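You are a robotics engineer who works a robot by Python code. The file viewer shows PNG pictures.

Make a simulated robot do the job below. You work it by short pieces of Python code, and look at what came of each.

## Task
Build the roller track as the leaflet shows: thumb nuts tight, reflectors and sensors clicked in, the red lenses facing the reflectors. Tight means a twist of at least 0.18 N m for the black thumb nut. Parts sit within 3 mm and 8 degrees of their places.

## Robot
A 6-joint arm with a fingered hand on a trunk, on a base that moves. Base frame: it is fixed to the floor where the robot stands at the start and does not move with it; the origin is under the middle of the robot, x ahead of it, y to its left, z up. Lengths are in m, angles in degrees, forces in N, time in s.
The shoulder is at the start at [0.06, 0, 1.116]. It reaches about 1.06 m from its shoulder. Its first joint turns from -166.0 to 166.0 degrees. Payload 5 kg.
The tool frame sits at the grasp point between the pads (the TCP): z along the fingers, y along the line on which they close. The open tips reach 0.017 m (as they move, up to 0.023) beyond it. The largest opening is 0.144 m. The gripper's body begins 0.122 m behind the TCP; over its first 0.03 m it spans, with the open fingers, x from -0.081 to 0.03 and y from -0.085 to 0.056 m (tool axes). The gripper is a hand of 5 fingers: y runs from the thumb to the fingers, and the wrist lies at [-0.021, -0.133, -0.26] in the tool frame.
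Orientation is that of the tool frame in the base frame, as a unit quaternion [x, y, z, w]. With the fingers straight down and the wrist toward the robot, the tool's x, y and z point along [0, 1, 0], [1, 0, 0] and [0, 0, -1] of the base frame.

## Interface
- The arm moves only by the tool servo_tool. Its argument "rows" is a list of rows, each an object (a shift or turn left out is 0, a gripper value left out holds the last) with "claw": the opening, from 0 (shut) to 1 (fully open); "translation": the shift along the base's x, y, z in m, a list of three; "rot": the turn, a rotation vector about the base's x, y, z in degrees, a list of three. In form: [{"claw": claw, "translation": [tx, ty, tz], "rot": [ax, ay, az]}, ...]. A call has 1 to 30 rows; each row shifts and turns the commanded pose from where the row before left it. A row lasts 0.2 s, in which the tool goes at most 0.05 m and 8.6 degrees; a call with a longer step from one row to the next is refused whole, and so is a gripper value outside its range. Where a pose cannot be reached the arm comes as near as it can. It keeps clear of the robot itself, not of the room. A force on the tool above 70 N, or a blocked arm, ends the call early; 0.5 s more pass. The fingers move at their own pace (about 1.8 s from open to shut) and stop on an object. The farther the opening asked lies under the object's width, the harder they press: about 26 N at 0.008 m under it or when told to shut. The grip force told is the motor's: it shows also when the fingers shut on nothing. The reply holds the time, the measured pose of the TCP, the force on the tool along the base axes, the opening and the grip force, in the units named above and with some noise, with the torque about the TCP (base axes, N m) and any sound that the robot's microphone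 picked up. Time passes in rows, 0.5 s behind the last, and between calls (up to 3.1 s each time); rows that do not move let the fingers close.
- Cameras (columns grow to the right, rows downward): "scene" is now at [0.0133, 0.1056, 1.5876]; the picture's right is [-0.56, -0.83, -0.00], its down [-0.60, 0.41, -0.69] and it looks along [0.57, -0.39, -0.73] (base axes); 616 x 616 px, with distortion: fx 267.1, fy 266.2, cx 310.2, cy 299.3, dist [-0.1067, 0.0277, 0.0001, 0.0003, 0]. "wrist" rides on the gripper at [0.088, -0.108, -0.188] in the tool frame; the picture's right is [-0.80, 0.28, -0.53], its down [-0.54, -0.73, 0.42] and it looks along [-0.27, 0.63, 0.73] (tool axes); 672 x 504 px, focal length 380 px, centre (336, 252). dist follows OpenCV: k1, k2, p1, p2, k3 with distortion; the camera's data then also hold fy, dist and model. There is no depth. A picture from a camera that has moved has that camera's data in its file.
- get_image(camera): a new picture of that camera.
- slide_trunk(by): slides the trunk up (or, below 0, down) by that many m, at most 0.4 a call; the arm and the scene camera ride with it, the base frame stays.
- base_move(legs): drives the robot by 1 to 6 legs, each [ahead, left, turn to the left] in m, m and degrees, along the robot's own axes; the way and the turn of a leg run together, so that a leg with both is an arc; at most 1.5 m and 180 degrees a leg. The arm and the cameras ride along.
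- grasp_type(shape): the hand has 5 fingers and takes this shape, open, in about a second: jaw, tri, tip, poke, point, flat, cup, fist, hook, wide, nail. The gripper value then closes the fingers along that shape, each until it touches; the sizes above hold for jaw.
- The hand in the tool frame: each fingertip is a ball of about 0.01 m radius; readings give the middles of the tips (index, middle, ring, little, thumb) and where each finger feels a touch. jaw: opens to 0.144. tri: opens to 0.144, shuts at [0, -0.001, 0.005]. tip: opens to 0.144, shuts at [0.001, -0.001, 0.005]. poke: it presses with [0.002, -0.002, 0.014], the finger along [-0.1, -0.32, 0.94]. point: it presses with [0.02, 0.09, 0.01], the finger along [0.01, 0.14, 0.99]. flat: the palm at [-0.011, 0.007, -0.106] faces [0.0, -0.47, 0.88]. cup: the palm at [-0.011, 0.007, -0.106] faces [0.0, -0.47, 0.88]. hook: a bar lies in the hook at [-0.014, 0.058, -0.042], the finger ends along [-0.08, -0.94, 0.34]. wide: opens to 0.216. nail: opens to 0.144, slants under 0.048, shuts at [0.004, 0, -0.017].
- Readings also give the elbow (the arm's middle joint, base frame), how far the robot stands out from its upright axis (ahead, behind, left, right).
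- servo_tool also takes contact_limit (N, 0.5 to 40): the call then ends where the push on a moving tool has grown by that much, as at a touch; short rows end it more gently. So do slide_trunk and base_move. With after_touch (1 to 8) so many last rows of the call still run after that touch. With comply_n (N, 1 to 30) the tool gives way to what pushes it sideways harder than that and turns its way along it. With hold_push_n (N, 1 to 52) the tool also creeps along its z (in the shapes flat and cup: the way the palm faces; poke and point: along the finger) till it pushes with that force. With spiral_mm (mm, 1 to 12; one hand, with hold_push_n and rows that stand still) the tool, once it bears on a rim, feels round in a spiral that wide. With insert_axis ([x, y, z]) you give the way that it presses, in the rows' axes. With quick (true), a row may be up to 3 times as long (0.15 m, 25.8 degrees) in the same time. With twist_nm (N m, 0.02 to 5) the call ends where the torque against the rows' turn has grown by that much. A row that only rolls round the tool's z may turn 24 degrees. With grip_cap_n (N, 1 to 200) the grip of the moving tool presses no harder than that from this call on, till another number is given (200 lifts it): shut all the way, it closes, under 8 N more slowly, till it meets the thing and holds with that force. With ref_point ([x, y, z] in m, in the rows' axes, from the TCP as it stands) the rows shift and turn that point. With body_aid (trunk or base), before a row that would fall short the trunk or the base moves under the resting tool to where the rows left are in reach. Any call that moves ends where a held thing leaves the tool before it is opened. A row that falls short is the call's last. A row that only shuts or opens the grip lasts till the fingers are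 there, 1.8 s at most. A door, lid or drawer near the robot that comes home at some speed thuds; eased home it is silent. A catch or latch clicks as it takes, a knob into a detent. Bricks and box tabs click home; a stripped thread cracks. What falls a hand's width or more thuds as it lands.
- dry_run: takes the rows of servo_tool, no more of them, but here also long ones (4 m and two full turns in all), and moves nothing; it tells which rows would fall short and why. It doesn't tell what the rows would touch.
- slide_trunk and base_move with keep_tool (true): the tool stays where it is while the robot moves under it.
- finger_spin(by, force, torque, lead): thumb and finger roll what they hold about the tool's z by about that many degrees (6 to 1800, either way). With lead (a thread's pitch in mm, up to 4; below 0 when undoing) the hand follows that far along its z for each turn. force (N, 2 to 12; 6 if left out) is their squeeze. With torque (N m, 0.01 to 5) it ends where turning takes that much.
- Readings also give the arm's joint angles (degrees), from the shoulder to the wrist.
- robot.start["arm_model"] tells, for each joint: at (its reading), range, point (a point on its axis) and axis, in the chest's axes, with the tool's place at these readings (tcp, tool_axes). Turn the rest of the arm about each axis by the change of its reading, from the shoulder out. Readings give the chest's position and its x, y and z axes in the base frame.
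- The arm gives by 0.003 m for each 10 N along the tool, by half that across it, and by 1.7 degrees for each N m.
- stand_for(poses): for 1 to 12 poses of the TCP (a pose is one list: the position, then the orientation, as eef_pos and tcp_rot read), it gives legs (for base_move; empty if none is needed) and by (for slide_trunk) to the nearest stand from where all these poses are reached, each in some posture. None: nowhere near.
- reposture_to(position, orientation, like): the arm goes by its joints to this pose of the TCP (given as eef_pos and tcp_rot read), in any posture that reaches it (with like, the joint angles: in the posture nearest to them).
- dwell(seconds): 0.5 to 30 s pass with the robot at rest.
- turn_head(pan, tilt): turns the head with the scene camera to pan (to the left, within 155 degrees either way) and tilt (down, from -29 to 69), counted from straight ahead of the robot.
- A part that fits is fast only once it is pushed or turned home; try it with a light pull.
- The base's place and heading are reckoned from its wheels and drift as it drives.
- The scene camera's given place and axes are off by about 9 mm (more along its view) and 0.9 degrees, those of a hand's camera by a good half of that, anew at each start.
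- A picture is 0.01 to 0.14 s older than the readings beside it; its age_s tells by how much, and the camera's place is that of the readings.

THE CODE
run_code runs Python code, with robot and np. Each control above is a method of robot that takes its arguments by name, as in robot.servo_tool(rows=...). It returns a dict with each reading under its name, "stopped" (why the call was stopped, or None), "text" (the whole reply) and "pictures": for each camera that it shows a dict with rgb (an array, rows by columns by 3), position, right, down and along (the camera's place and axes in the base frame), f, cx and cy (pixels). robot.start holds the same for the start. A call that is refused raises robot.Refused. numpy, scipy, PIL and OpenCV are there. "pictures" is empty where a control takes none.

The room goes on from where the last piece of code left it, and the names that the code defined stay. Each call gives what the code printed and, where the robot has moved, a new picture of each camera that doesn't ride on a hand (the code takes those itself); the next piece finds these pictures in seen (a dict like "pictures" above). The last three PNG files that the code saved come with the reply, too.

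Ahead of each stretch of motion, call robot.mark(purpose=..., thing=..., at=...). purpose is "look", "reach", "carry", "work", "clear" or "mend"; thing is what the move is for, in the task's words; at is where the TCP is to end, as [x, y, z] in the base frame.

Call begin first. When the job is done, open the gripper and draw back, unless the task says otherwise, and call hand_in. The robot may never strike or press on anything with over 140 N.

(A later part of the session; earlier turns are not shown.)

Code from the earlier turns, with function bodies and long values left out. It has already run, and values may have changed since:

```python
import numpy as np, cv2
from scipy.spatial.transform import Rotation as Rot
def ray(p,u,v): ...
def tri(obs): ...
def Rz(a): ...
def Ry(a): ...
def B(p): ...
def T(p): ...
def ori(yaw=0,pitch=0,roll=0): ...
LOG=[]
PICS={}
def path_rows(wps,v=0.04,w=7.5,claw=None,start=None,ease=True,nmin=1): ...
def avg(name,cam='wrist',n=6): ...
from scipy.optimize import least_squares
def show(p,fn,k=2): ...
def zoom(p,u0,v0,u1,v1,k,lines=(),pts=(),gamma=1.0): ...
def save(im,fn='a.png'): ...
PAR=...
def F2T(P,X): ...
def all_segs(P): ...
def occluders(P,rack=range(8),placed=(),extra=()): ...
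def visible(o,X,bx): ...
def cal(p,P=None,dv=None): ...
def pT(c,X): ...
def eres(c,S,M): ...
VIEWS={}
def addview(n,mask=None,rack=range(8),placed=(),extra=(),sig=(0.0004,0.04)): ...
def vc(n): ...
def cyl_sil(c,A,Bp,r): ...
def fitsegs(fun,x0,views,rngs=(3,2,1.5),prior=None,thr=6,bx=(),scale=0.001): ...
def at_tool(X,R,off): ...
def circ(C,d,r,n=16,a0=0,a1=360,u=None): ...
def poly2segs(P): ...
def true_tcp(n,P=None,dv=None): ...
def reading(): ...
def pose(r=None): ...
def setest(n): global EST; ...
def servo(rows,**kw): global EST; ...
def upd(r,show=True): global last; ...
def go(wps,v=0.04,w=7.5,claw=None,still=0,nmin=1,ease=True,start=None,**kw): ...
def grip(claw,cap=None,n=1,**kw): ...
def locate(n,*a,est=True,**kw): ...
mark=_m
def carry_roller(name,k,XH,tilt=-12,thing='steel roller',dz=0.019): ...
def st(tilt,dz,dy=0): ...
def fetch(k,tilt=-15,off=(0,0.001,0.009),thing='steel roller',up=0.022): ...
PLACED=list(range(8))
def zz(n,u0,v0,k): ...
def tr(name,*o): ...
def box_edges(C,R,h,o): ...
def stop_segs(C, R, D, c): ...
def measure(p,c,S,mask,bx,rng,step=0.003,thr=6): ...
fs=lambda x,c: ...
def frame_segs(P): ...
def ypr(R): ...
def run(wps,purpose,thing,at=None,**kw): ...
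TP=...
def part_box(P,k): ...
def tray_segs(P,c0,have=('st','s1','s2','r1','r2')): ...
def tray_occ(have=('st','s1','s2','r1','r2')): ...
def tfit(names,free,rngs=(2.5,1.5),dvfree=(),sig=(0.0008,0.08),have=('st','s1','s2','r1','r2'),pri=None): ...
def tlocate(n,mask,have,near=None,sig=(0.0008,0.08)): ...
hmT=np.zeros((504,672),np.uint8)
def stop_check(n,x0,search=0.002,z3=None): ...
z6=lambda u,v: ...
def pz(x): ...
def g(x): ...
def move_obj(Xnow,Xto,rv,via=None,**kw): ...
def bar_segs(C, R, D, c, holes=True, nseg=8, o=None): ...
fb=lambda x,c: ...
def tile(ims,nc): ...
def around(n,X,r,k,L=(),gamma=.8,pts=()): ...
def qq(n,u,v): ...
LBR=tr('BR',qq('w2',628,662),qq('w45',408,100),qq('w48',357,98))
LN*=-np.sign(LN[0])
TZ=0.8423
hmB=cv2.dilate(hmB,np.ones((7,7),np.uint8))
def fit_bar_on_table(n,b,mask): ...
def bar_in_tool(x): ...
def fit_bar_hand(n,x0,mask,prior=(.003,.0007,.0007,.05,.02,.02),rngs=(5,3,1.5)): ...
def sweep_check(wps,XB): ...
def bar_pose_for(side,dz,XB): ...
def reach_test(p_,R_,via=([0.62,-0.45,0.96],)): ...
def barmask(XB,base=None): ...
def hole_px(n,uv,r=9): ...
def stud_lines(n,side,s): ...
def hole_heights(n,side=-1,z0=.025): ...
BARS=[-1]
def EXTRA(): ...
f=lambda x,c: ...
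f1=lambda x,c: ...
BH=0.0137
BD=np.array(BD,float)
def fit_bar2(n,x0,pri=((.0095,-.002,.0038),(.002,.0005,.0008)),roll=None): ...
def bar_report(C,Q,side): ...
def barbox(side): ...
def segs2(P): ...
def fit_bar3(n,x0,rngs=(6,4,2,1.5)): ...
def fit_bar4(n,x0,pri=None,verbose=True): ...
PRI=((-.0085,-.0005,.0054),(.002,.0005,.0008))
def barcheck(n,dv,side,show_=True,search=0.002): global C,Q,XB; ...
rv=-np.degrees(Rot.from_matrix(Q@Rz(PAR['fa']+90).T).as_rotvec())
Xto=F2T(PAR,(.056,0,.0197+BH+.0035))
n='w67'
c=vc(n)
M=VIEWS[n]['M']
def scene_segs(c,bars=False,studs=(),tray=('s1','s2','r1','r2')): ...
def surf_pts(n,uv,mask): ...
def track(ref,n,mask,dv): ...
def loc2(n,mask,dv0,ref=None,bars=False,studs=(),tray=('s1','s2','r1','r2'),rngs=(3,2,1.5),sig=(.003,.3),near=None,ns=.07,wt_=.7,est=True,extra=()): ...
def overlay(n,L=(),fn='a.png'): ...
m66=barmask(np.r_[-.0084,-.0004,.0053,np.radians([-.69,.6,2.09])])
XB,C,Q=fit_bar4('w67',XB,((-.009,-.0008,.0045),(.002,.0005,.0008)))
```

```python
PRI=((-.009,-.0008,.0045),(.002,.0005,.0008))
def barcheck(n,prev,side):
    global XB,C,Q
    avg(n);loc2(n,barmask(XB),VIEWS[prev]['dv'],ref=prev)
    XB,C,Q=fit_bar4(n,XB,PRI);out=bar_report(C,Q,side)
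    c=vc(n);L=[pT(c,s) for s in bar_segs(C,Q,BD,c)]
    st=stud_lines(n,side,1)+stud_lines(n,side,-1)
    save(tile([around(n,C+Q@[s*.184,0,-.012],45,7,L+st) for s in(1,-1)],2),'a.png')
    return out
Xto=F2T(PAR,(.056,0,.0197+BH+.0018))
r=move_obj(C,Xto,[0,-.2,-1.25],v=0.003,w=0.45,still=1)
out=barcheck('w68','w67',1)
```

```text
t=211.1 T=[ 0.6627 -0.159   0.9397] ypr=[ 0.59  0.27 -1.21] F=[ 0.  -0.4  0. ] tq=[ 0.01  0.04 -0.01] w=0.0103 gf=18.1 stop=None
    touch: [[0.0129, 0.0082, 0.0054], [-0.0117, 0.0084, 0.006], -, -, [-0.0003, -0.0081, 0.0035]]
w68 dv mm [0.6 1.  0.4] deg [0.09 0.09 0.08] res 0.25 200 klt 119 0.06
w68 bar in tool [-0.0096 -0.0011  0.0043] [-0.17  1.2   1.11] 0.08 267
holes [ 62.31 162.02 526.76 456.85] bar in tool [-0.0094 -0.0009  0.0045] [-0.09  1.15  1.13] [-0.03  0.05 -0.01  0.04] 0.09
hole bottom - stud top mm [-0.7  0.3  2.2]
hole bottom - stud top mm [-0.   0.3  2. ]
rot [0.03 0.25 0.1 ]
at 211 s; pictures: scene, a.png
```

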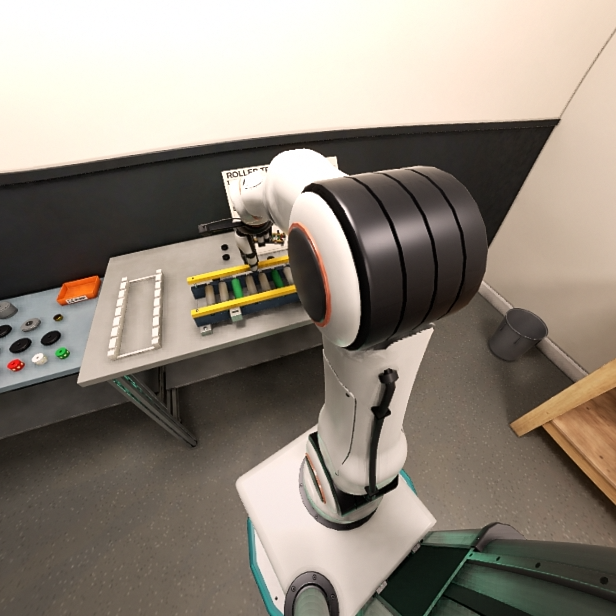

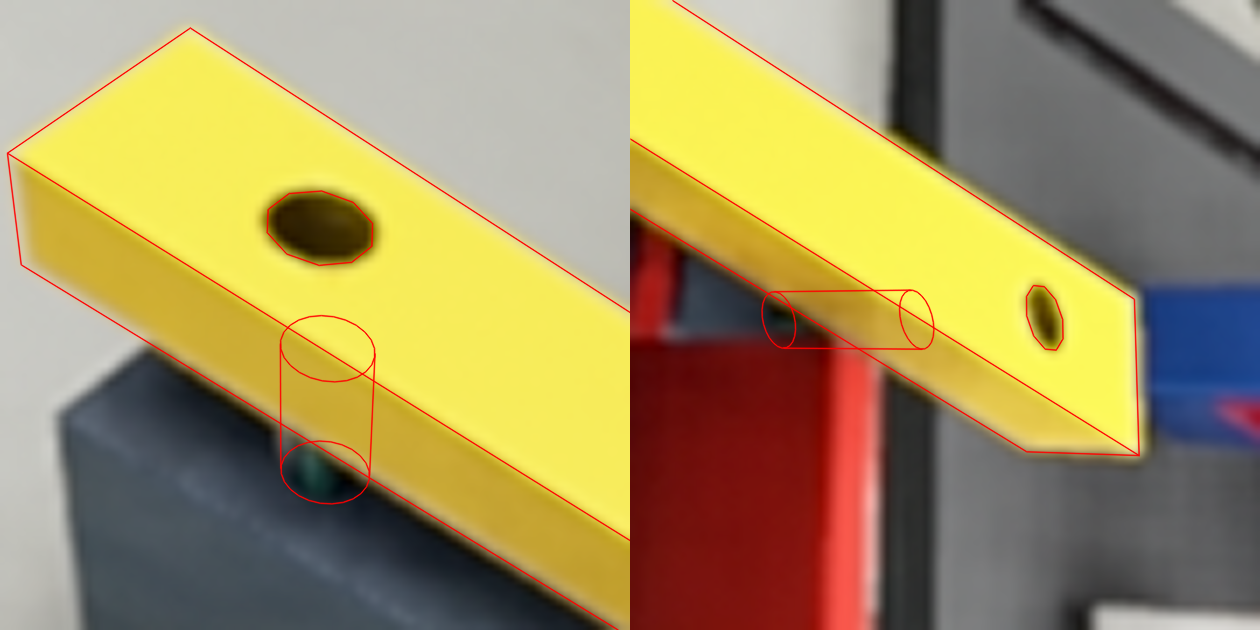

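```python
r=servo([dict(translation=list(B([.0003,-.0002,-.001])))]+[dict(translation=[0,0,-.002]) for _ in range(3)],contact_limit=3)
if not r['stopped']:
    avg('w69');loc2('w69',barmask(XB),VIEWS['w68']['dv'],ref='w68');XB,C,Q=fit_bar4('w69',XB,PRI);out=bar_report(C,Q,1)
    if max(o[2] for o in out)<-.003 and max(np.linalg.norm(o[:2]) for o in out)<.0015:
        e=np.mean(out,0)
        r=servo([dict(translation=[0,0,-.002])]+[dict(translation=[0,0,-.0025]) for _ in range(6)],contact_limit=5,grip_cap_n=7)
avg('w70');show(PICS['w70'],'b.png')
```

```text
t=212.3 T=[ 0.6633 -0.1569  0.9315] ypr=[ 0.54  0.18 -0.99] F=[-0.7 -1.  -1.1] tq=[ 0.    0.   -0.01] w=0.0103 gf=18.2 stop=None
    touch: [[0.0115, 0.0078, 0.0054], [-0.0118, 0.0079, 0.0062], -, -, [0.0, -0.0078, 0.0048]]
w69 dv mm [ 0.2 -1.   0.9] deg [-0.13  0.2   0.11] res 0.2 162 klt 115 0.06
w69 bar in tool [-0.0096 -0.0011  0.0042] [-0.11  1.25  1.09] 0.08 265
holes [ 62.34 161.97 526.66 456.92] bar in tool [-0.0094 -0.001   0.0045] [-0.05  1.2   1.12] [-0.02  0.05  0.01  0.02] 0.08
hole bottom - stud top mm [-0.7 -0.3 -5.1]
hole bottom - stud top mm [-0.2 -0.3 -5.6]
rot [0.07 0.32 0.08]
t=213.9 T=[ 0.6633 -0.1593  0.9176] ypr=[ 0.46 -0.02 -1.1 ] F=[-0.7  0.6  3.3] tq=[-0.01  0.03 -0.01] w=0.0118 gf=7.4 stop=None
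    touch: [[0.0136, 0.0078, 0.005], [-0.0119, 0.0073, 0.0048], -, -, [-0.0006, -0.0091, 0.0048]]
at 214 s; pictures: scene, b.png
```

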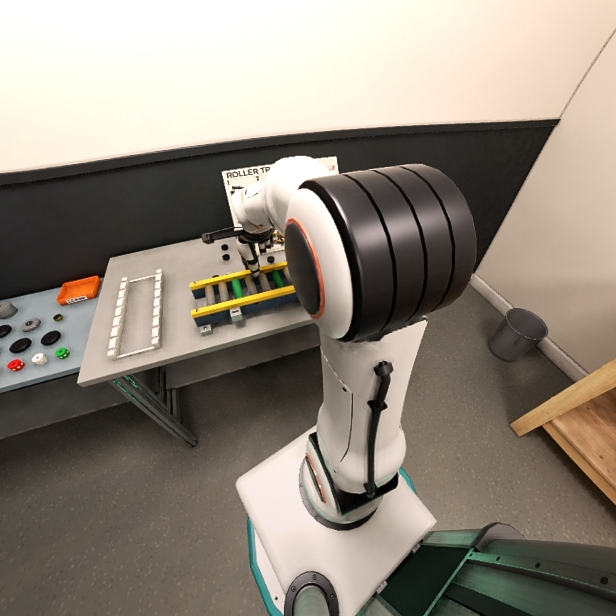

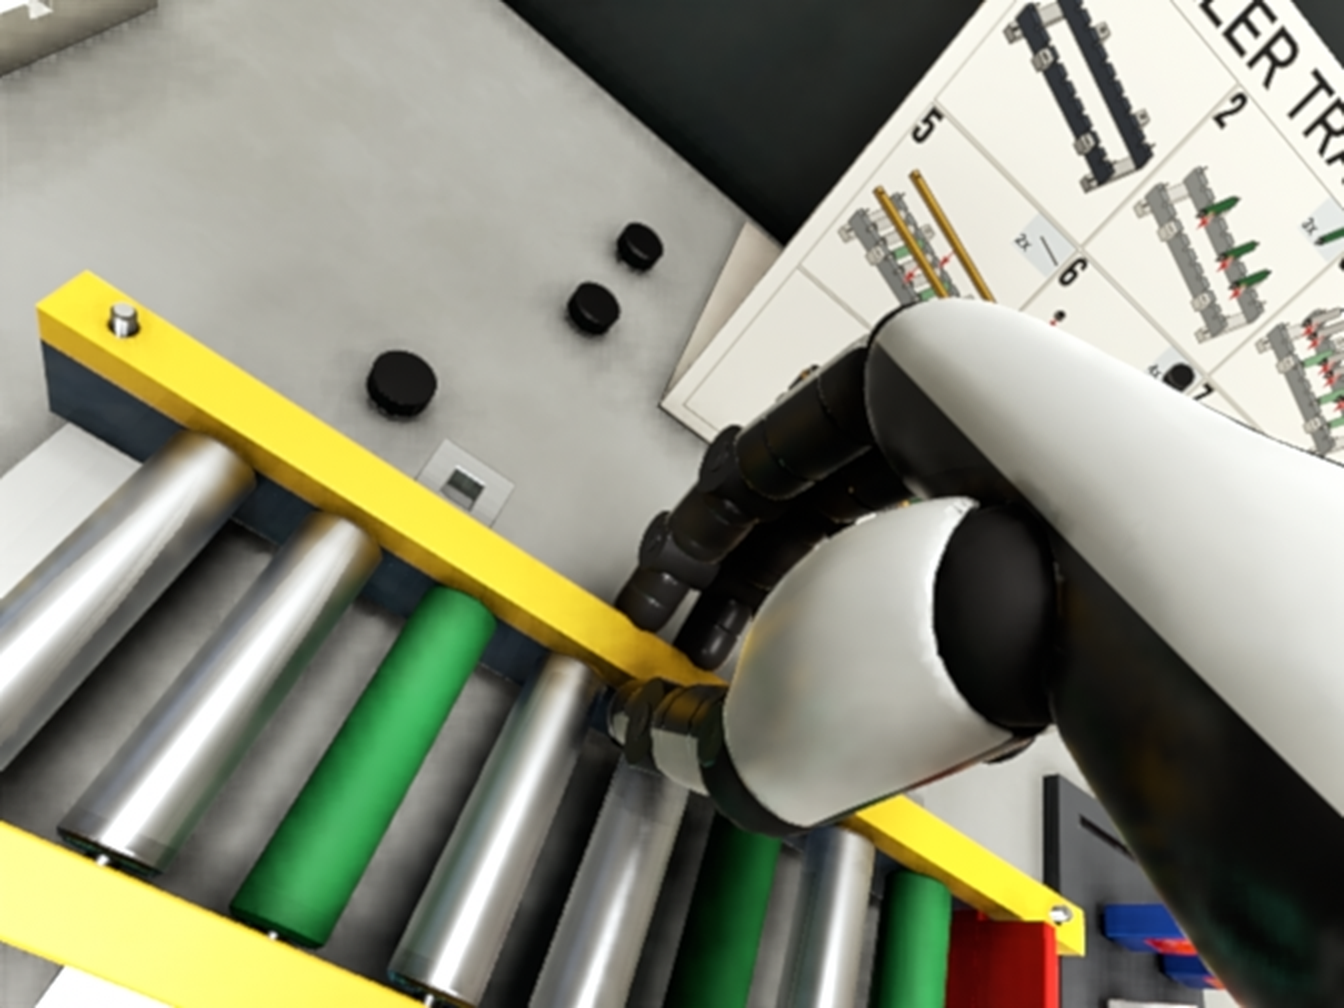

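```python
BARS=[-1,1]
loc2('w70',hmB,VIEWS['w69']['dv'],ref='w69',studs=[(1,1)])
NUT=dict(A=(0.915,-0.087),B=(0.85,-0.084),C=(0.745,-0.036),D=(0.78,-0.234))
def nz(n,X,r=24,k=9):
    im=around(n,X,r,k,gamma=1).astype(np.float32);im=(np.clip(im/90,0,1)**.7*255).astype(np.uint8);cv2.putText(im,n,(5,25),0,.8,(255,0,0),2);return im
ims=[nz(n,[*NUT[k],.85]) for k in 'CB' for n in('w70','w67','w63','w55')]
save(tile(ims,4),'a.png')
for k in NUT:
    print(k,[ (n,tuple(pT(vc(n),[*NUT[k],.85])[0].round().astype(int).tolist())) for n in VIEWS if n.startswith('w') and (lambda uv:10<uv[0]<660 and 10<uv[1]<495 and VIEWS[n]['mask'][int(uv[1]),int(uv[0])]==0)(pT(vc(n),[*NUT[k],.85])[0]) and visible(T(vc(n)['position']),np.array([[*NUT[k],.85]]),occluders(PAR,[],PLACED))[0]])
```

```text
w70 dv mm [1.5 0.8 2.5] deg [0.03 0.49 0.11] res 0.37 171 klt 106 0.11
A [('w0', (337, 152)), ('w3', (198, 70)), ('w4', (346, 142)), ('w42', (533, 408)), ('w55', (316, 92)), ('w56', (318, 92)), ('w57', (318, 92)), ('w58', (312, 90)), ('w59', (313, 85)), ('w60', (313, 84)), ('w61', (307, 94)), ('w62', (309, 89)), ('w63', (296, 109)), ('w66', (299, 140)), ('w67', (311, 135)), ('w68', (310, 133)), ('w69', (313, 128)), ('w70', (318, 121))]
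B [('w0', (321, 164)), ('w3', (169, 91)), ('w4', (332, 168)), ('w29', (12, 121)), ('w30', (529, 394)), ('w33', (543, 428)), ('w34', (547, 424)), ('w35', (547, 424)), ('w42', (549, 470)), ('w42g', (574, 465)), ('w42h', (574, 465)), ('w55', (298, 114)), ('w56', (301, 113)), ('w57', (301, 113)), ('w58', (295, 112)), ('w59', (296, 107)), ('w60', (296, 106)), ('w61', (291, 115)), ('w62', (294, 109)), ('w63', (280, 130)), ('w66', (277, 171)), ('w67', (288, 166)), ('w68', (287, 164)), ('w69', (289, 160)), ('w70', (295, 152))]
C [('w0', (274, 170)), ('w3', (68, 108)), ('w4', (272, 197)), ('w12', (30, 365)), ('w13', (18, 352)), ('w14', (34, 350)), ('w15', (39, 347)), ('w16', (27, 346)), ('w24', (504, 395)), ('w24g', (522, 390)), ('w24h', (522, 390)), ('w25', (75, 306)), ('w26', (78, 288)), ('w27', (514, 433)), ('w27g', (534, 429)), ('w27h', (534, 429)), ('w28', (113, 265)), ('w29', (122, 246)), ('w30', (524, 480)), ('w30g', (548, 474)), ('w30h', (548, 474)), ('w55', (227, 135)), ('w56', (229, 134)), ('w57', (229, 134)), ('w58', (224, 133)), ('w59', (224, 127)), ('w60', (225, 127)), ('w61', (221, 133)), ('w62', (223, 126)), ('w63', (211, 151)), ('w66', (185, 212)), ('w67', (194, 202)), ('w68', (194, 203)), ('w69', (195, 198)), ('w70', (200, 190))]
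D [('w2', (37, 211)), ('w3', (250, 199)), ('w12', (158, 159)), ('w13', (156, 144)), ('w14', (164, 142)), ('w15', (168, 139)), ('w16', (163, 137)), ('w19', (57, 232)), ('w20', (66, 217)), ('w25', (174, 147)), ('w26', (178, 130)), ('w28', (189, 132)), ('w29', (197, 117)), ('w31', (95, 206)), ('w32', (100, 187)), ('w36', (144, 157)), ('w37', (146, 146)), ('w38', (143, 154)), ('w39', (144, 154)), ('w40', (144, 154)), ('w41', (138, 173)), ('w43', (26, 269)), ('w44', (28, 259)), ('w45', (27, 279))]
at 214 s; pictures: a.png
```

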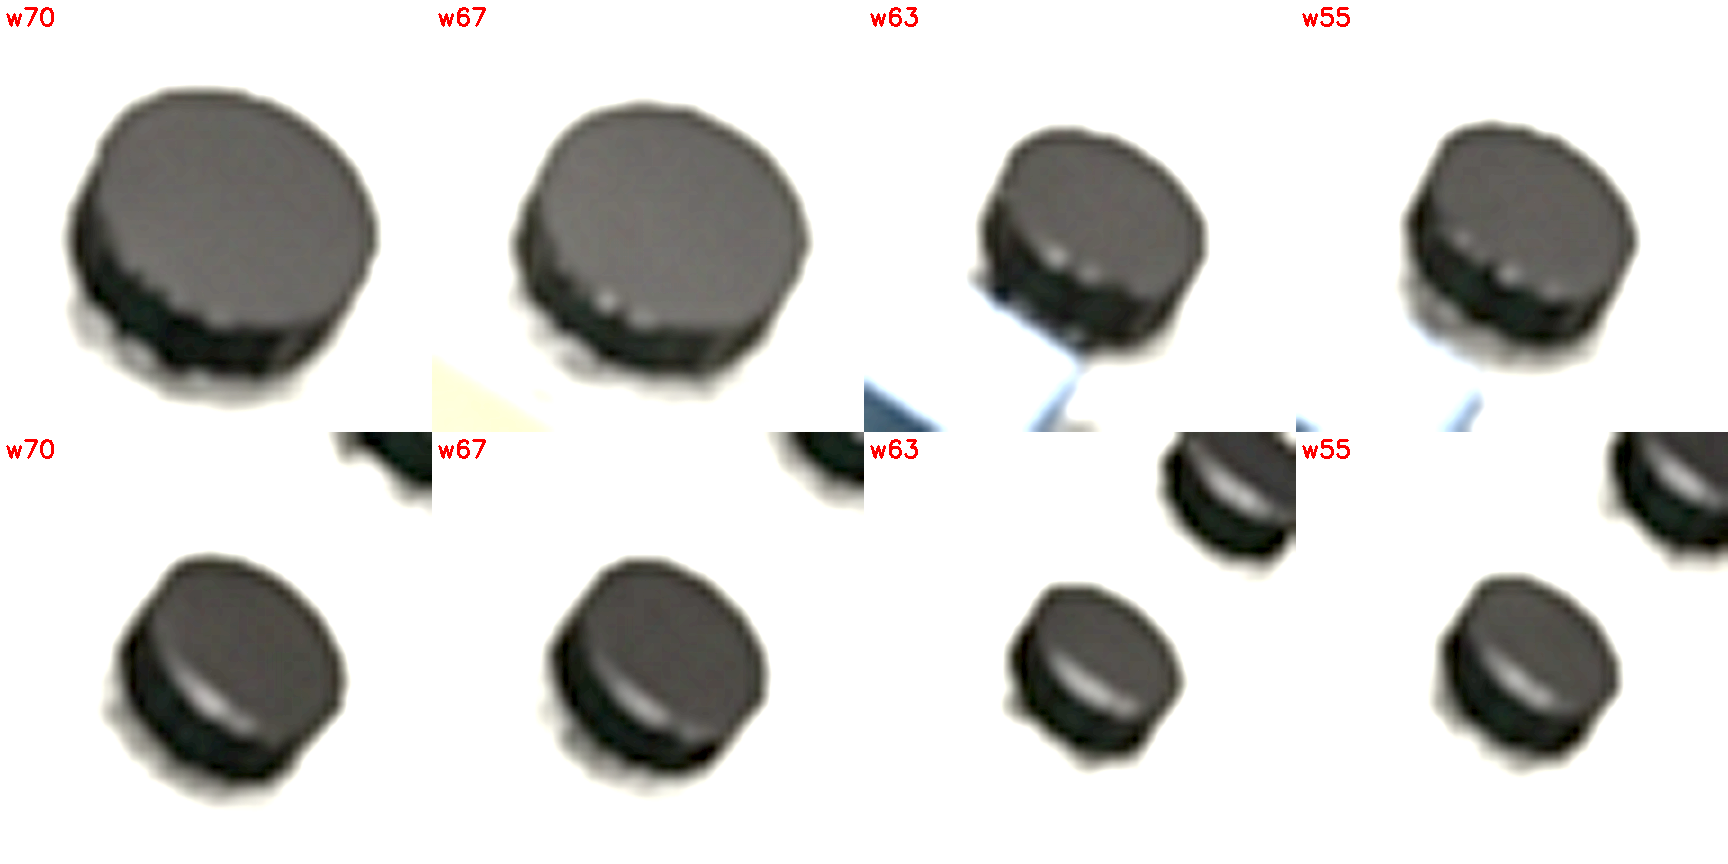

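```python
def nut_segs(Ct,r,t,c,ax=(0,0,1.),n=8,inner=False):
    """silhouette of a disc: top centre Ct, axis ax (up), radius r, thickness t"""
    Ct=np.array(Ct,float);ax=np.array(ax,float)/np.linalg.norm(ax);o=T(c['position']);v=o-Ct;v=v-ax*(v@ax);v/=np.linalg.norm(v)
    S=list(poly2segs(circ(Ct,ax,r/np.cos(np.pi/n/2)**.67,n,95,265,u=v)))+list(poly2segs(circ(Ct-ax*t,ax,r/np.cos(np.pi/n/2)**.67,n,-85,85,u=v)))
    S+=list(cyl_sil(c,Ct-ax*.0005,Ct-ax*(t-.0005),r))
    if inner: S+=list(poly2segs(circ(Ct,ax,r,n,-70,70,u=v)))
    return np.array(S)
VN=dict(A=['w4','w42','w55','w60','w63','w66','w67','w69'],B=['w4','w29','w30','w33','w35','w42','w55','w63','w66','w67','w69'],C=['w4','w12','w16','w24','w25','w27','w28','w30','w55','w66','w67','w69'],D=['w2','w12','w16','w19','w20','w26','w29','w32','w37','w41','w44','w45'])
def blob(n,X,r=22):
    uv=pT(vc(n),X)[0]
    for _ in range(2):
        u,v=uv.round().astype(int);im=PICS[n]['rgb'][max(v-r,0):v+r,max(u-r,0):u+r].astype(float)
        m=((im.max(2)<50)&(im[...,2]-im[...,0]<10)).astype(np.uint8);m=cv2.morphologyEx(m,cv2.MORPH_OPEN,np.ones((3,3),np.uint8));k,lab,st,ce=cv2.connectedComponentsWithStats(m)
        ce=ce+[max(u-r,0),max(v-r,0)];i=1+np.argmin(np.linalg.norm(ce[1:]-uv,axis=1)-np.sqrt(st[1:,4]));uv=ce[i]
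    return uv
NP={};ims=[]
for k in 'ABCD':
    X,e=tri([(vc(n),*blob(n,[*NUT[k],.85])) for n in VN[k]]);X=T(X);print(k,X,e)
    f=lambda x,c:nut_segs(x[:3],x[3],x[4],c)
    vs=[(n,hmT*0) for n,ee in zip(VN[k],e) if ee<3]
    x,e,m,Ms=fitsegs(f,[X[0],X[1],X[2]+.004,.013,.009],vs,rngs=(4,2.5,1.5),thr=20);print('   ',x,round(e,2),m);NP[k]=x
    for n,_ in vs[-6:]: ims.append(around(n,x[:3]-[0,0,.004],24,6,[pT(vc(n),s) for s in f(x,vc(n))],gamma=.5))
save(tile(ims,6),'a.png')
```

```text
A [ 0.9144 -0.0895  0.8483] [np.float64(0.9), np.float64(0.2), np.float64(0.4), np.float64(0.2), np.float64(0.4), np.float64(0.3), np.float64(0.4), np.float64(0.4)]
    [ 0.9139 -0.0895  0.8545  0.0121  0.0105] 0.18 150
B [ 0.8498 -0.086   0.8483] [np.float64(0.8), np.float64(1.2), np.float64(0.3), np.float64(0.8), np.float64(0.4), np.float64(0.3), np.float64(0.1), np.float64(0.3), np.float64(0.3), np.float64(0.2), np.float64(0.3)]
    [ 0.8496 -0.0861  0.8549  0.0122  0.011 ] 0.31 212
C [ 0.7438 -0.0354  0.8484] [np.float64(2.3), np.float64(7.6), np.float64(7.8), np.float64(1.1), np.float64(2.0), np.float64(1.1), np.float64(1.2), np.float64(0.8), np.float64(2.3), np.float64(4.0), np.float64(2.1), np.float64(2.0)]
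    [ 0.7443 -0.0377  0.8547  0.0126  0.0145] 0.33 193
D [ 0.779  -0.2347  0.8477] [np.float64(0.5), np.float64(0.3), np.float64(0.5), np.float64(0.4), np.float64(0.5), np.float64(0.5), np.float64(0.3), np.float64(0.8), np.float64(0.3), np.float64(0.5), np.float64(0.7), np.float64(0.8)]
    [ 0.7783 -0.2354  0.8541  0.0127  0.0141] 0.3 240
at 214 s; pictures: a.png
```

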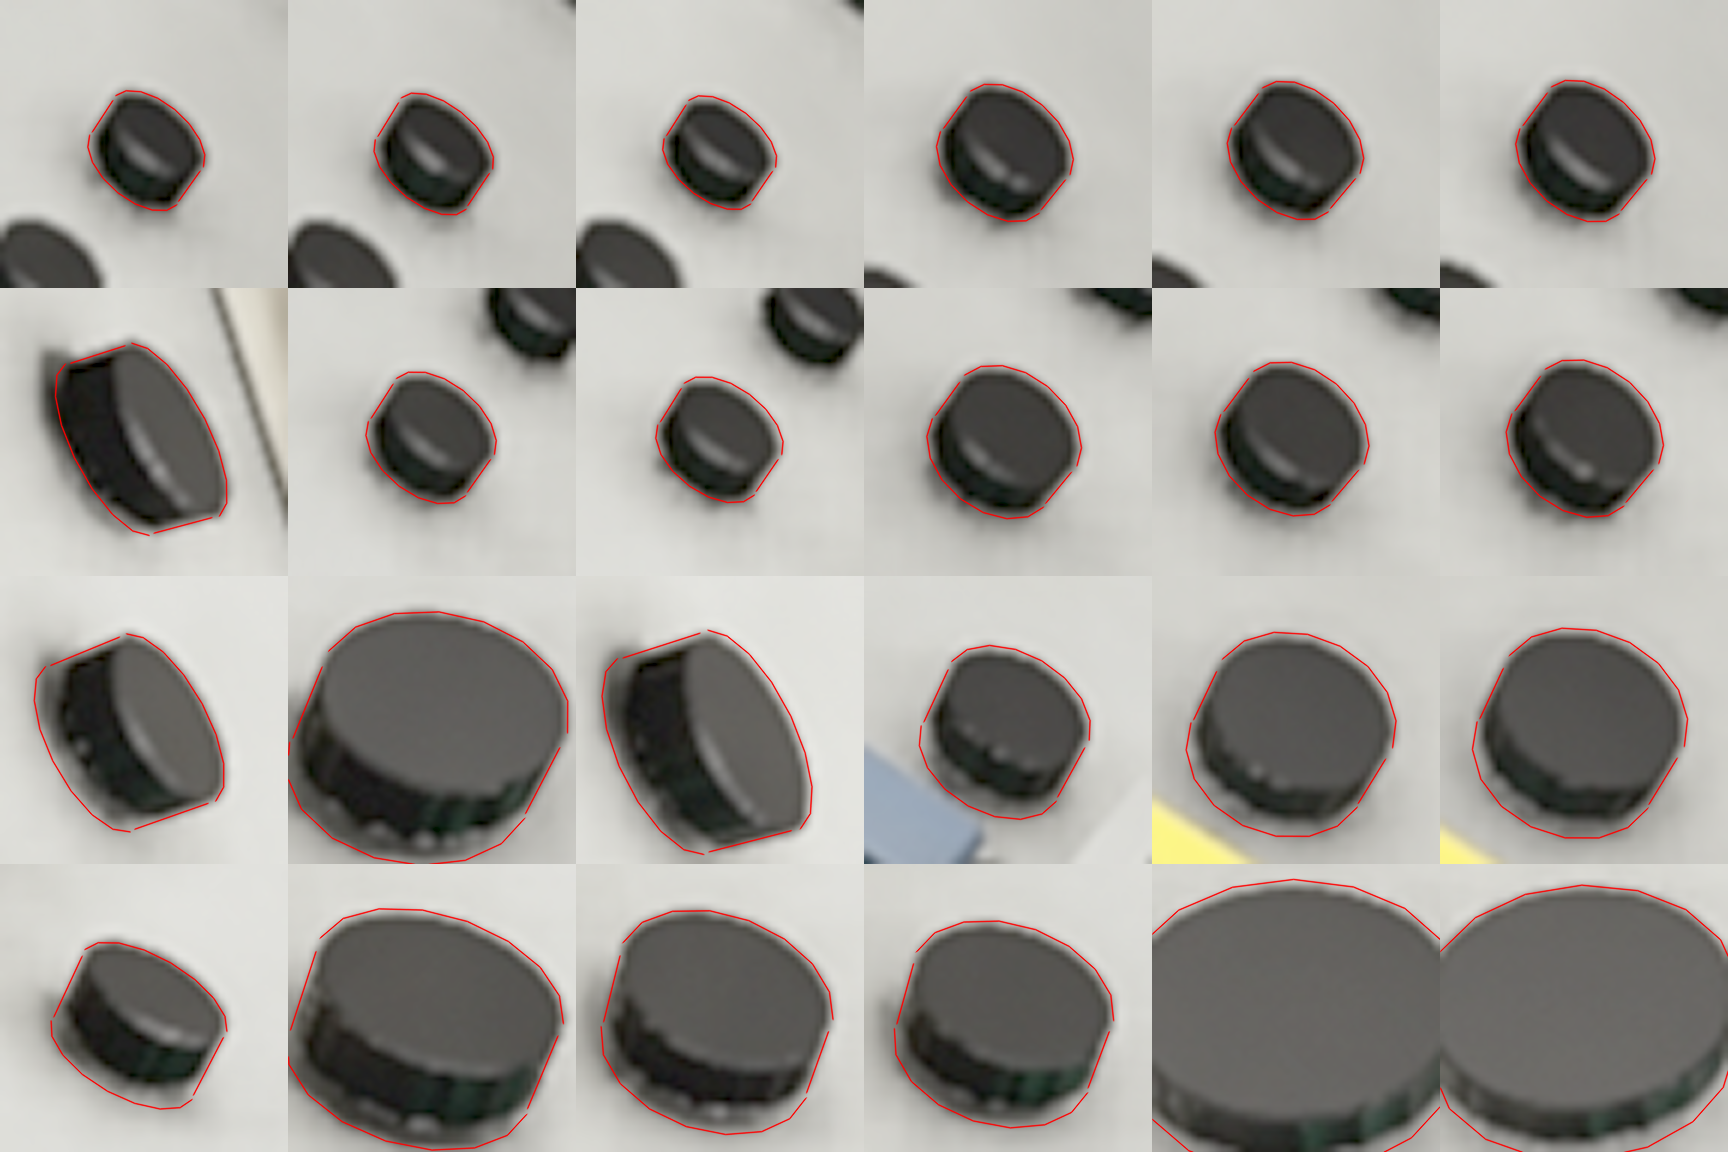

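```python
print(LOG[-1].keys())
seen_=set()
for l in LOG:
    k=(l.get('shape'),round(l['grip_width']/.004))
    if l.get('shape')!='tri' and k not in seen_: seen_.add(k);print(l['t'],l.get('shape'),l['grip_width'],l['fingertips'],l.get('touch'))
def leaf_segs(x,c):
    o=np.array([x[0],x[1],x[2]]);R=Rz(x[3]*100)@Ry(x[4]*100)
    return np.array([(o+R@[0,0,a],o+R@[0,0,a+.05]) for a in np.arange(0,.3,.05)]+[(o+R@[0,-a,0],o+R@[0,-a-.05,0]) for a in np.arange(0,.15,.05)])
vs=[(n,VIEWS[n]['mask']) for n in('w55','w63','w66','w69','w4','w29','w28','w42','w35','w26')]
x,e,m,Ms=fitsegs(leaf_segs,[.829,-.141,.8465,-.007,.30],vs,rngs=(6,4,2.5,1.5));print(x,e,m);LEAF=x.copy()
save(tile([zoom(PICS[n],0,0,672,504,1,[pT(vc(n),s) for s in leaf_segs(x,0)]) for n in('w66','w29','w42','w4')],2),'a.png')
```

```text
dict_keys(['stopped', 'text', 't', 'eef_pos', 'tcp_rot', 'contact_force', 'torque', 'grip_width', 'grasp_force', 'shape', 'fingertips', 'touch', 'joint angles', 'elbow', "joints allow a turn about the tool's z of", 'trunk travel left (down, up)', 'robot x, y, heading', 'stands out', 'chest position', 'chest axes', 'head pan, tilt'])
3.3 jaw 0.1435 [[0.0087, 0.0819, 0.0053], [-0.0153, 0.0821, 0.0059], [-0.039, 0.0831, -0.0006], [-0.0616, 0.0793, -0.027], [-0.0002, -0.0835, 0.004]] None
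[ 0.8262 -0.14    0.8455  0.0004  0.3009] 0.23105035770566884 596
at 214 s; pictures: a.png
```

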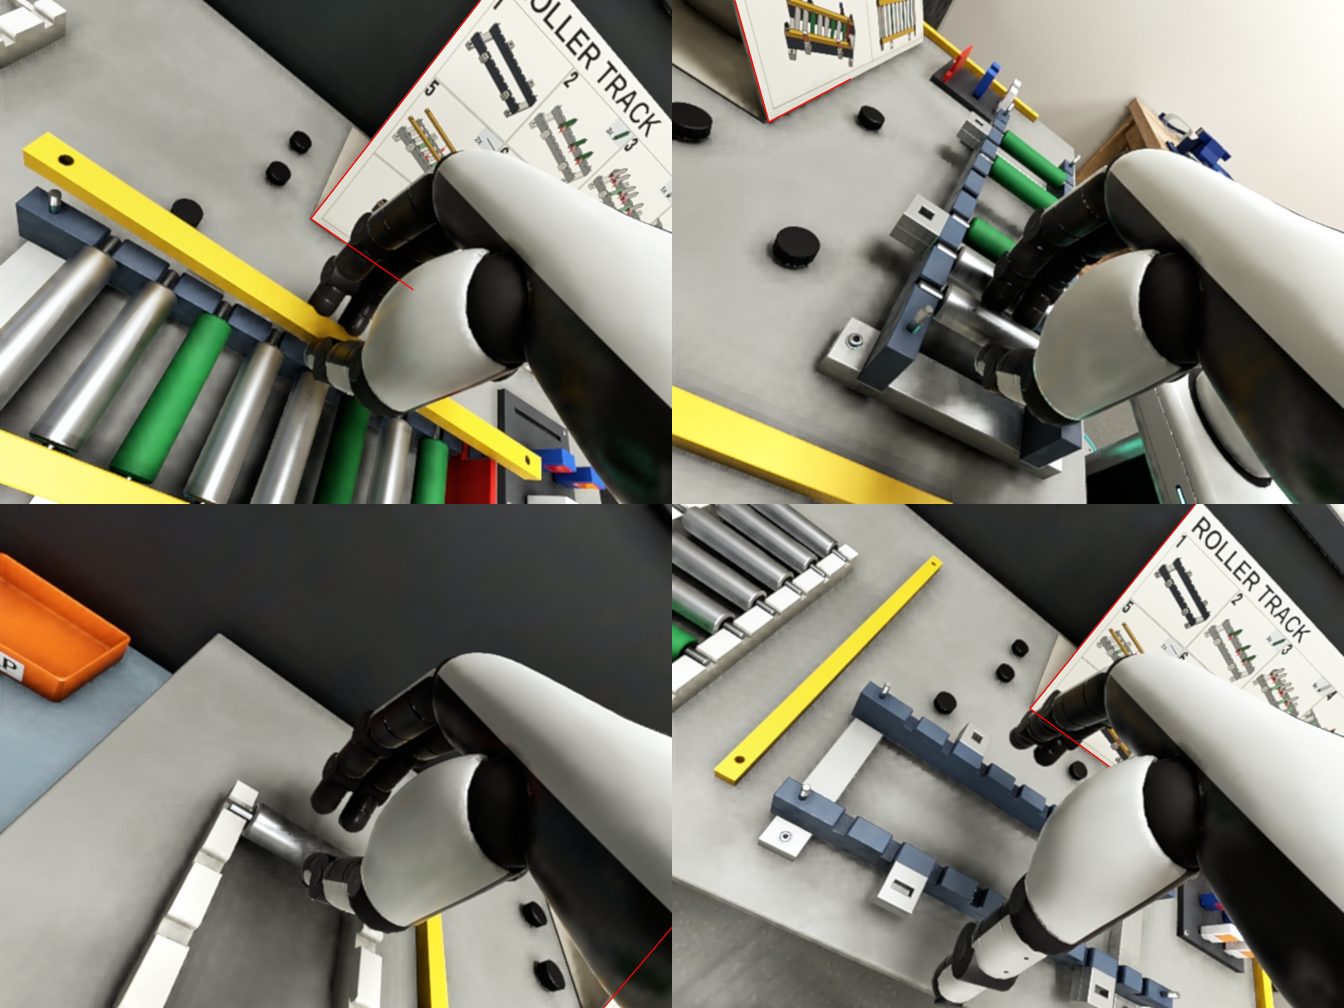

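```python
p,R=pose();p=T(p)
mark('clear','yellow bar',[.70,-.10,.985])
rows=[dict(claw=0.17,translation=[0,0,.0005]),dict(translation=[0,0,.002])]+path_rows([(p+[0,0,.03],R),(np.array([.70,-.09,.985]),ori(35,0,0))],start=(B(p+[0,0,.0025]),R),v=.03)
r=servo(rows)
avg('w71')
r=upd(robot.grasp_type(shape='tip'));print(r['text'])
avg('w72');s=avg('s4','scene')
save(tile([PICS['w71']['rgb'],PICS['w72']['rgb']],2),'a.png');save(zoom(s,150,150,350,350,5),'b.png')
```

```text
t=217.6 T=[ 0.7001 -0.09    0.9806] ypr=[34.74 -0.23 -0.48] F=[-0.6 -0.6 -0.3] tq=[ 0.02  0.03 -0.02] w=0.0246 gf=0.0 stop=None
t=218.5 T=[ 0.7002 -0.0899  0.9807] ypr=[34.67 -0.3  -0.45] F=[-0.2 -0.5 -1.2] tq=[ 0.01 -0.01  0.  ] w=0.1349 gf=0.1 stop=None
t: 218.5
eef_pos: [0.6575, -0.2578, 0.9795]
tcp_rot: [0.569, 0.822, 0.0, 0.005]
contact_force: [-0.3, -0.4, -1.2]
torque: [0.01, -0.01, 0.0]
grip_width: 0.1349
grasp_force: 0.1
shape: tip
fingertips: [[0.0008, 0.0784, 0.0052], [-0.0135, -0.0068, -0.0608], [-0.0348, -0.0108, -0.0789], [-0.0521, -0.012, -0.0874], [0.0002, -0.0827, 0.0034]]
joint angles: [13.2, 11.0, 0.0, 95.0, 14.1, 52.5, -62.7]
elbow: [0.1422, -0.2291, 1.3176]
trunk travel left (down, up): [-0.385, 0.205]
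robot x, y, heading: [-0.0164, -0.2062, -0.2]
stands out: [0.766, 0.319, 0.319, 0.319]
chest position: [-0.0199, -0.2042, 0.9762]
chest axes: [[1.0, -0.0023, -0.001], [0.0023, 1.0, -0.0001], [0.001, 0.0001, 1.0]]
head pan, tilt: [-34.3, 46.6]
at 219 s; pictures: scene, a.png, b.png
```

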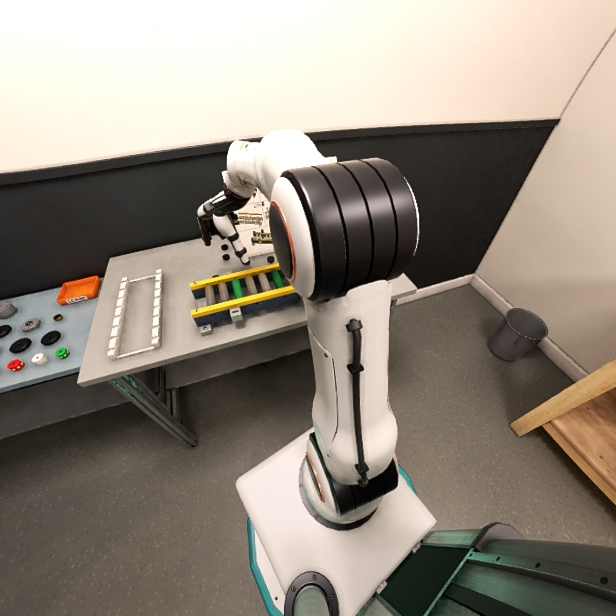

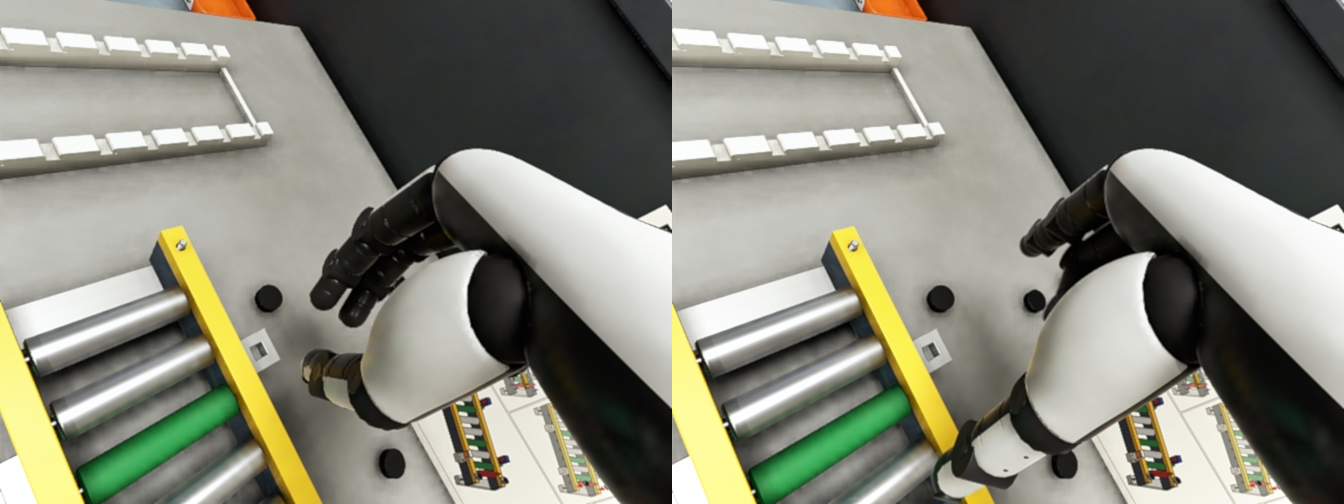

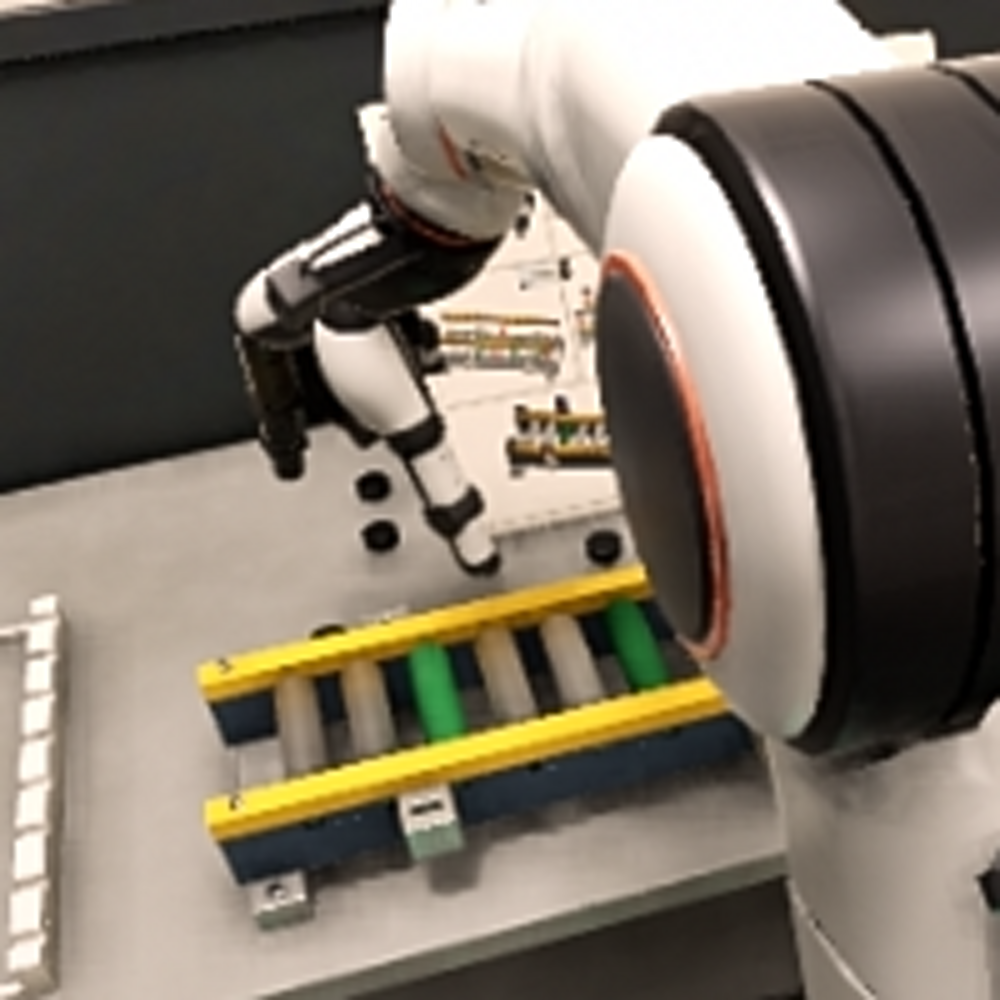

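```python
loc2('w71',hmT,VIEWS['w69']['dv']*0+[.001,0,.001,0,0,0],studs=[(1,1)],tray=None,bars=True,rngs=(4,2.5,1.5))
k='C';Rn=ori(80,0,0);Pn=np.array([NP[k][0],NP[k][1],.8575])
wps=[(Pn+[-.003,-.004,.075],ori(76,0,0)),(Pn+[0,0,.025],Rn)]
r=run(wps,'reach','black thumb nut',Pn,claw=.27,v=.025,w=6,still=1);print(r['fingertips'])
avg('w73');show(PICS['w73'],'a.png')
```

```text
w71 dv mm [1.1 0.4 0.7] deg [-0.1   0.18  0.11] res 0.17 601 klt 0 
t=224.2 T=[ 0.7424 -0.0377  0.883 ] ypr=[79.51 -0.36  0.54] F=[-0.1  0.9  0.2] tq=[ 0.   -0.01  0.01] w=0.04 gf=0.1 stop=None
[[0.0001, 0.0293, 0.0054], [-0.0121, -0.0063, -0.0656], [-0.0348, -0.0108, -0.0789], [-0.0521, -0.012, -0.0874], [0.0003, -0.0314, 0.0042]]
at 224 s; pictures: scene, a.png
```

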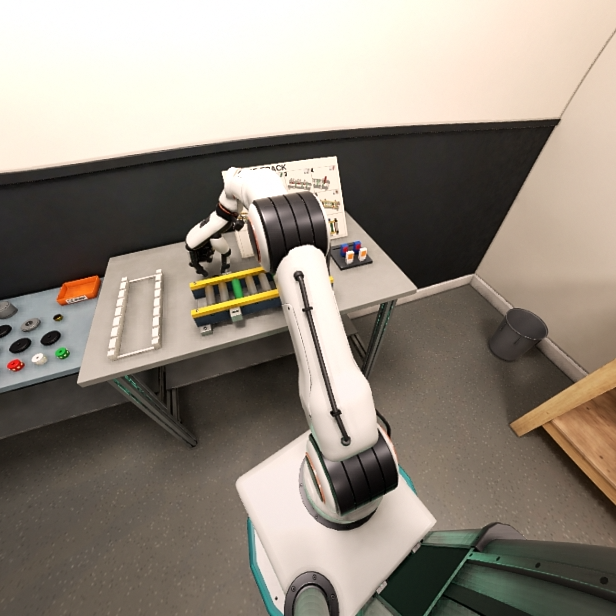

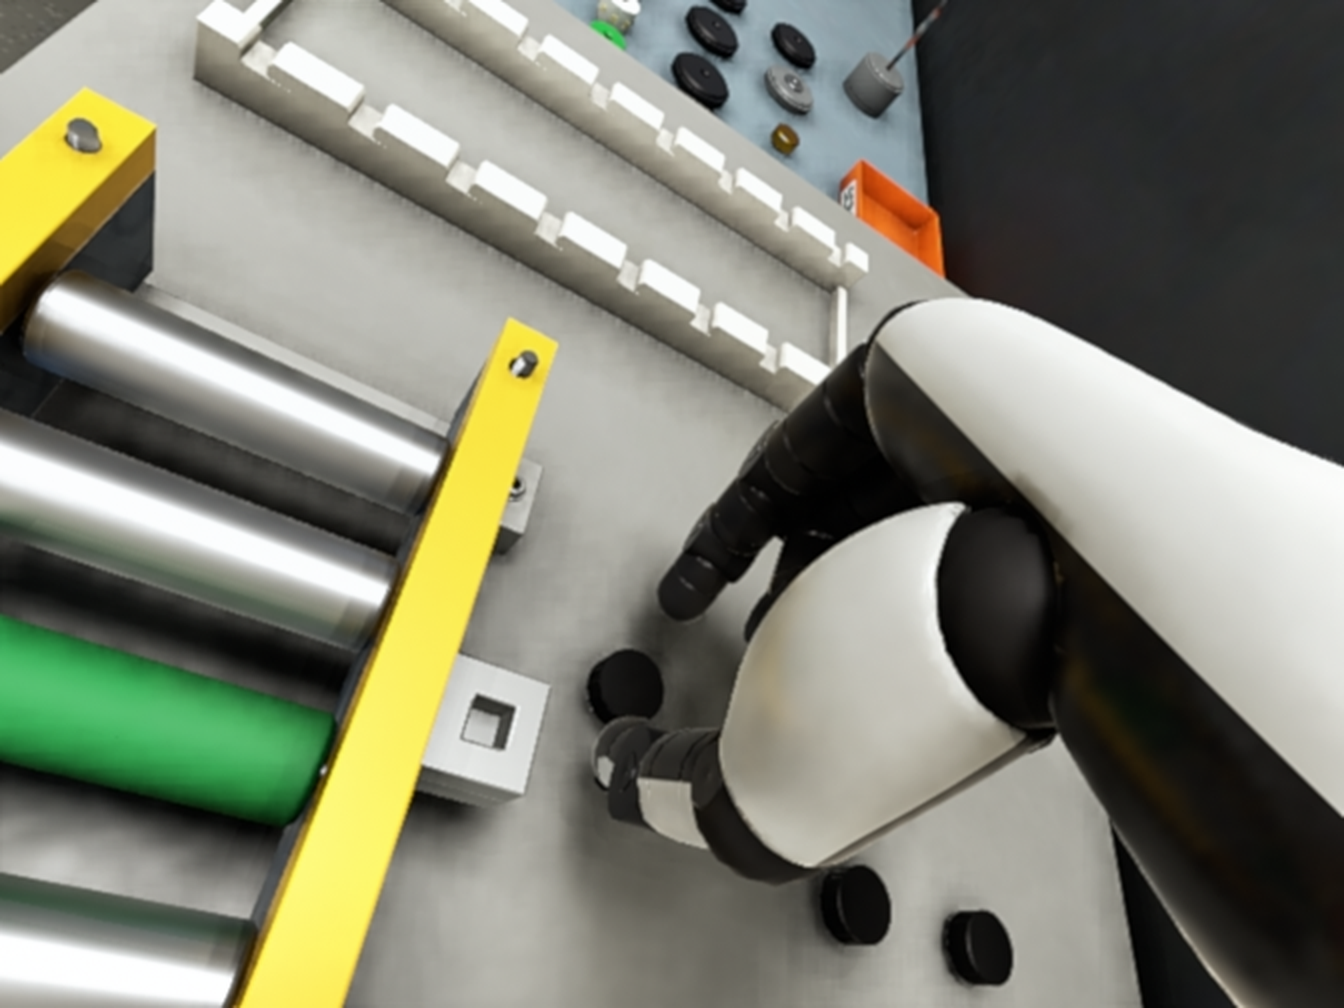

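```python
def polymask(pts,dil=7):
    m=np.zeros((504,672),np.uint8);cv2.fillPoly(m,[(np.array(pts)/2).astype(np.int32)],1);return cv2.dilate(m,np.ones((dil,dil),np.uint8))
hmP=polymask([(1344,455),(1200,400),(980,295),(910,298),(865,340),(770,420),(700,515),(655,590),(670,620),(745,630),(720,725),(620,712),(588,750),(605,820),(700,850),(780,888),(830,872),(1055,745),(1130,880),(1220,1008),(1344,1008)])
loc2('w73',hmP,VIEWS['w71']['dv'],studs=[(1,1),(-1,1)],tray=None,bars=True,rngs=(4,2.5,1.5))
NR=.0121;NT=.0105;NH=.0130
def fit_nut_table(n,k,mask):
    f=lambda x,c:nut_segs([x[0],x[1],.8546],NR,NT,c)[np.r_[0:8,16,17]]
    x,e,m,Ms=fitsegs(f,NP[k][:2],[(n,mask)],rngs=(4,2,1.5),thr=15,prior=[.002,.002]);print('nut',k,x,(x-NP[k][:2])*1000,round(e,2),m)
    save(around(n,[*x,.85],40,8,[pT(vc(n),s) for s in nut_segs([x[0],x[1],.8546],NR,NT,vc(n))],gamma=.5),'a.png');return x
x=fit_nut_table('w73','C',hmP)
assert np.linalg.norm(x-NP['C'][:2])<.002
Pn=at_tool([x[0],x[1],.8546],Rn,[0,-.001,.002]);print(Pn,T(pose()[0]))
r=go([(Pn+[0,0,.006],Rn)],v=.012)
r=servo([dict(translation=[0,0,-.002]) for _ in range(6)],contact_limit=2.5);print(r['fingertips'])
```

```text
w73 dv mm [ 1.2 -0.  -0.4] deg [-0.07  0.12  0.21] res 0.24 568 klt 0 
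nut C [ 0.7447 -0.0373] [0.4628 0.3836] 0.19 8
[ 0.7449 -0.0363  0.8566] [ 0.7428 -0.0375  0.8823]
t=225.1 T=[ 0.7454 -0.0375  0.8617] ypr=[80.18 -0.06 -0.26] F=[0.3 0.5 0.5] tq=[ 0.06  0.02 -0.03] w=0.0401 gf=0.1 stop=None
t=226.5 T=[ 0.7463 -0.0354  0.8574] ypr=[80.08 -0.21 -0.37] F=[-0.8  0.4  0.1] tq=[-0.02  0.03  0.  ] w=0.0402 gf=0.1 stop=stopped in row 5: the force on the tool changed by as much as was asked; the commanded pose now lies on the row's line, as far along as the tool got
    touch: [[0.0037, 0.0314, 0.0174], -, -, -, -]
[[0.0001, 0.0293, 0.0054], [-0.0121, -0.0063, -0.0656], [-0.0348, -0.0108, -0.0789], [-0.0521, -0.012, -0.0874], [0.0003, -0.0314, 0.0042]]
at 226 s; pictures: scene, a.png
```

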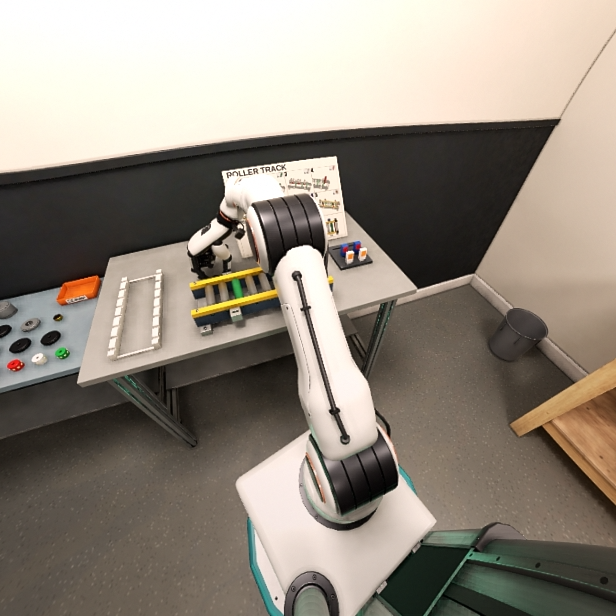

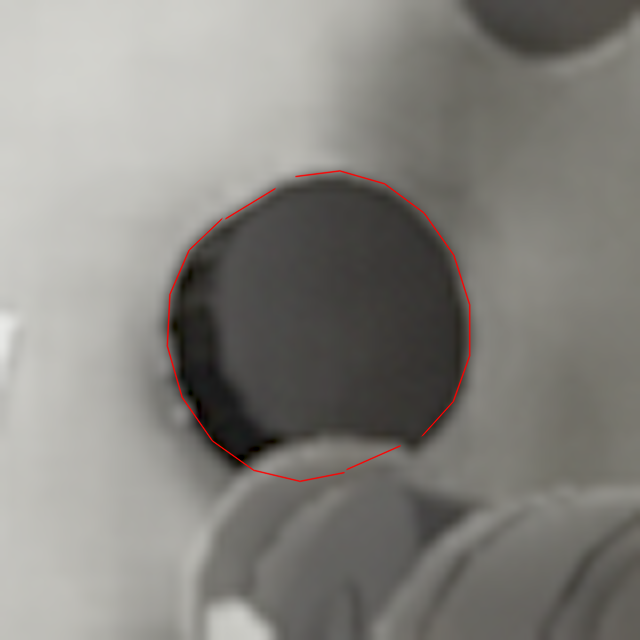

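```python
avg('w74');loc2('w74',hmP,VIEWS['w73']['dv'],studs=[(1,1),(-1,1)],tray=None,bars=True,rngs=(4,2.5,1.5))
x=fit_nut_table('w74','C',hmP);p,R=true_tcp('w74');off=(np.r_[x,.8546]-p)@R;print(p,off)
if abs(off[0])<.0012:
    r=grip(0,8);print(r['fingertips'])
    avg('w75');save(tile([zoom(PICS[n],270,270,400,420,6,gamma=.5) for n in('w74','w75')],2),'b.png')
```

```text
w74 dv mm [ 0.8 -0.7  1.1] deg [-0.11  0.16  0.14] res 0.26 508 klt 0 
nut C [ 0.7446 -0.0373] [0.331  0.4017] 0.13 7
[ 0.7463 -0.0362  0.858 ] [ 0.0015 -0.0014  0.0034]
at 226 s; pictures: a.png
```

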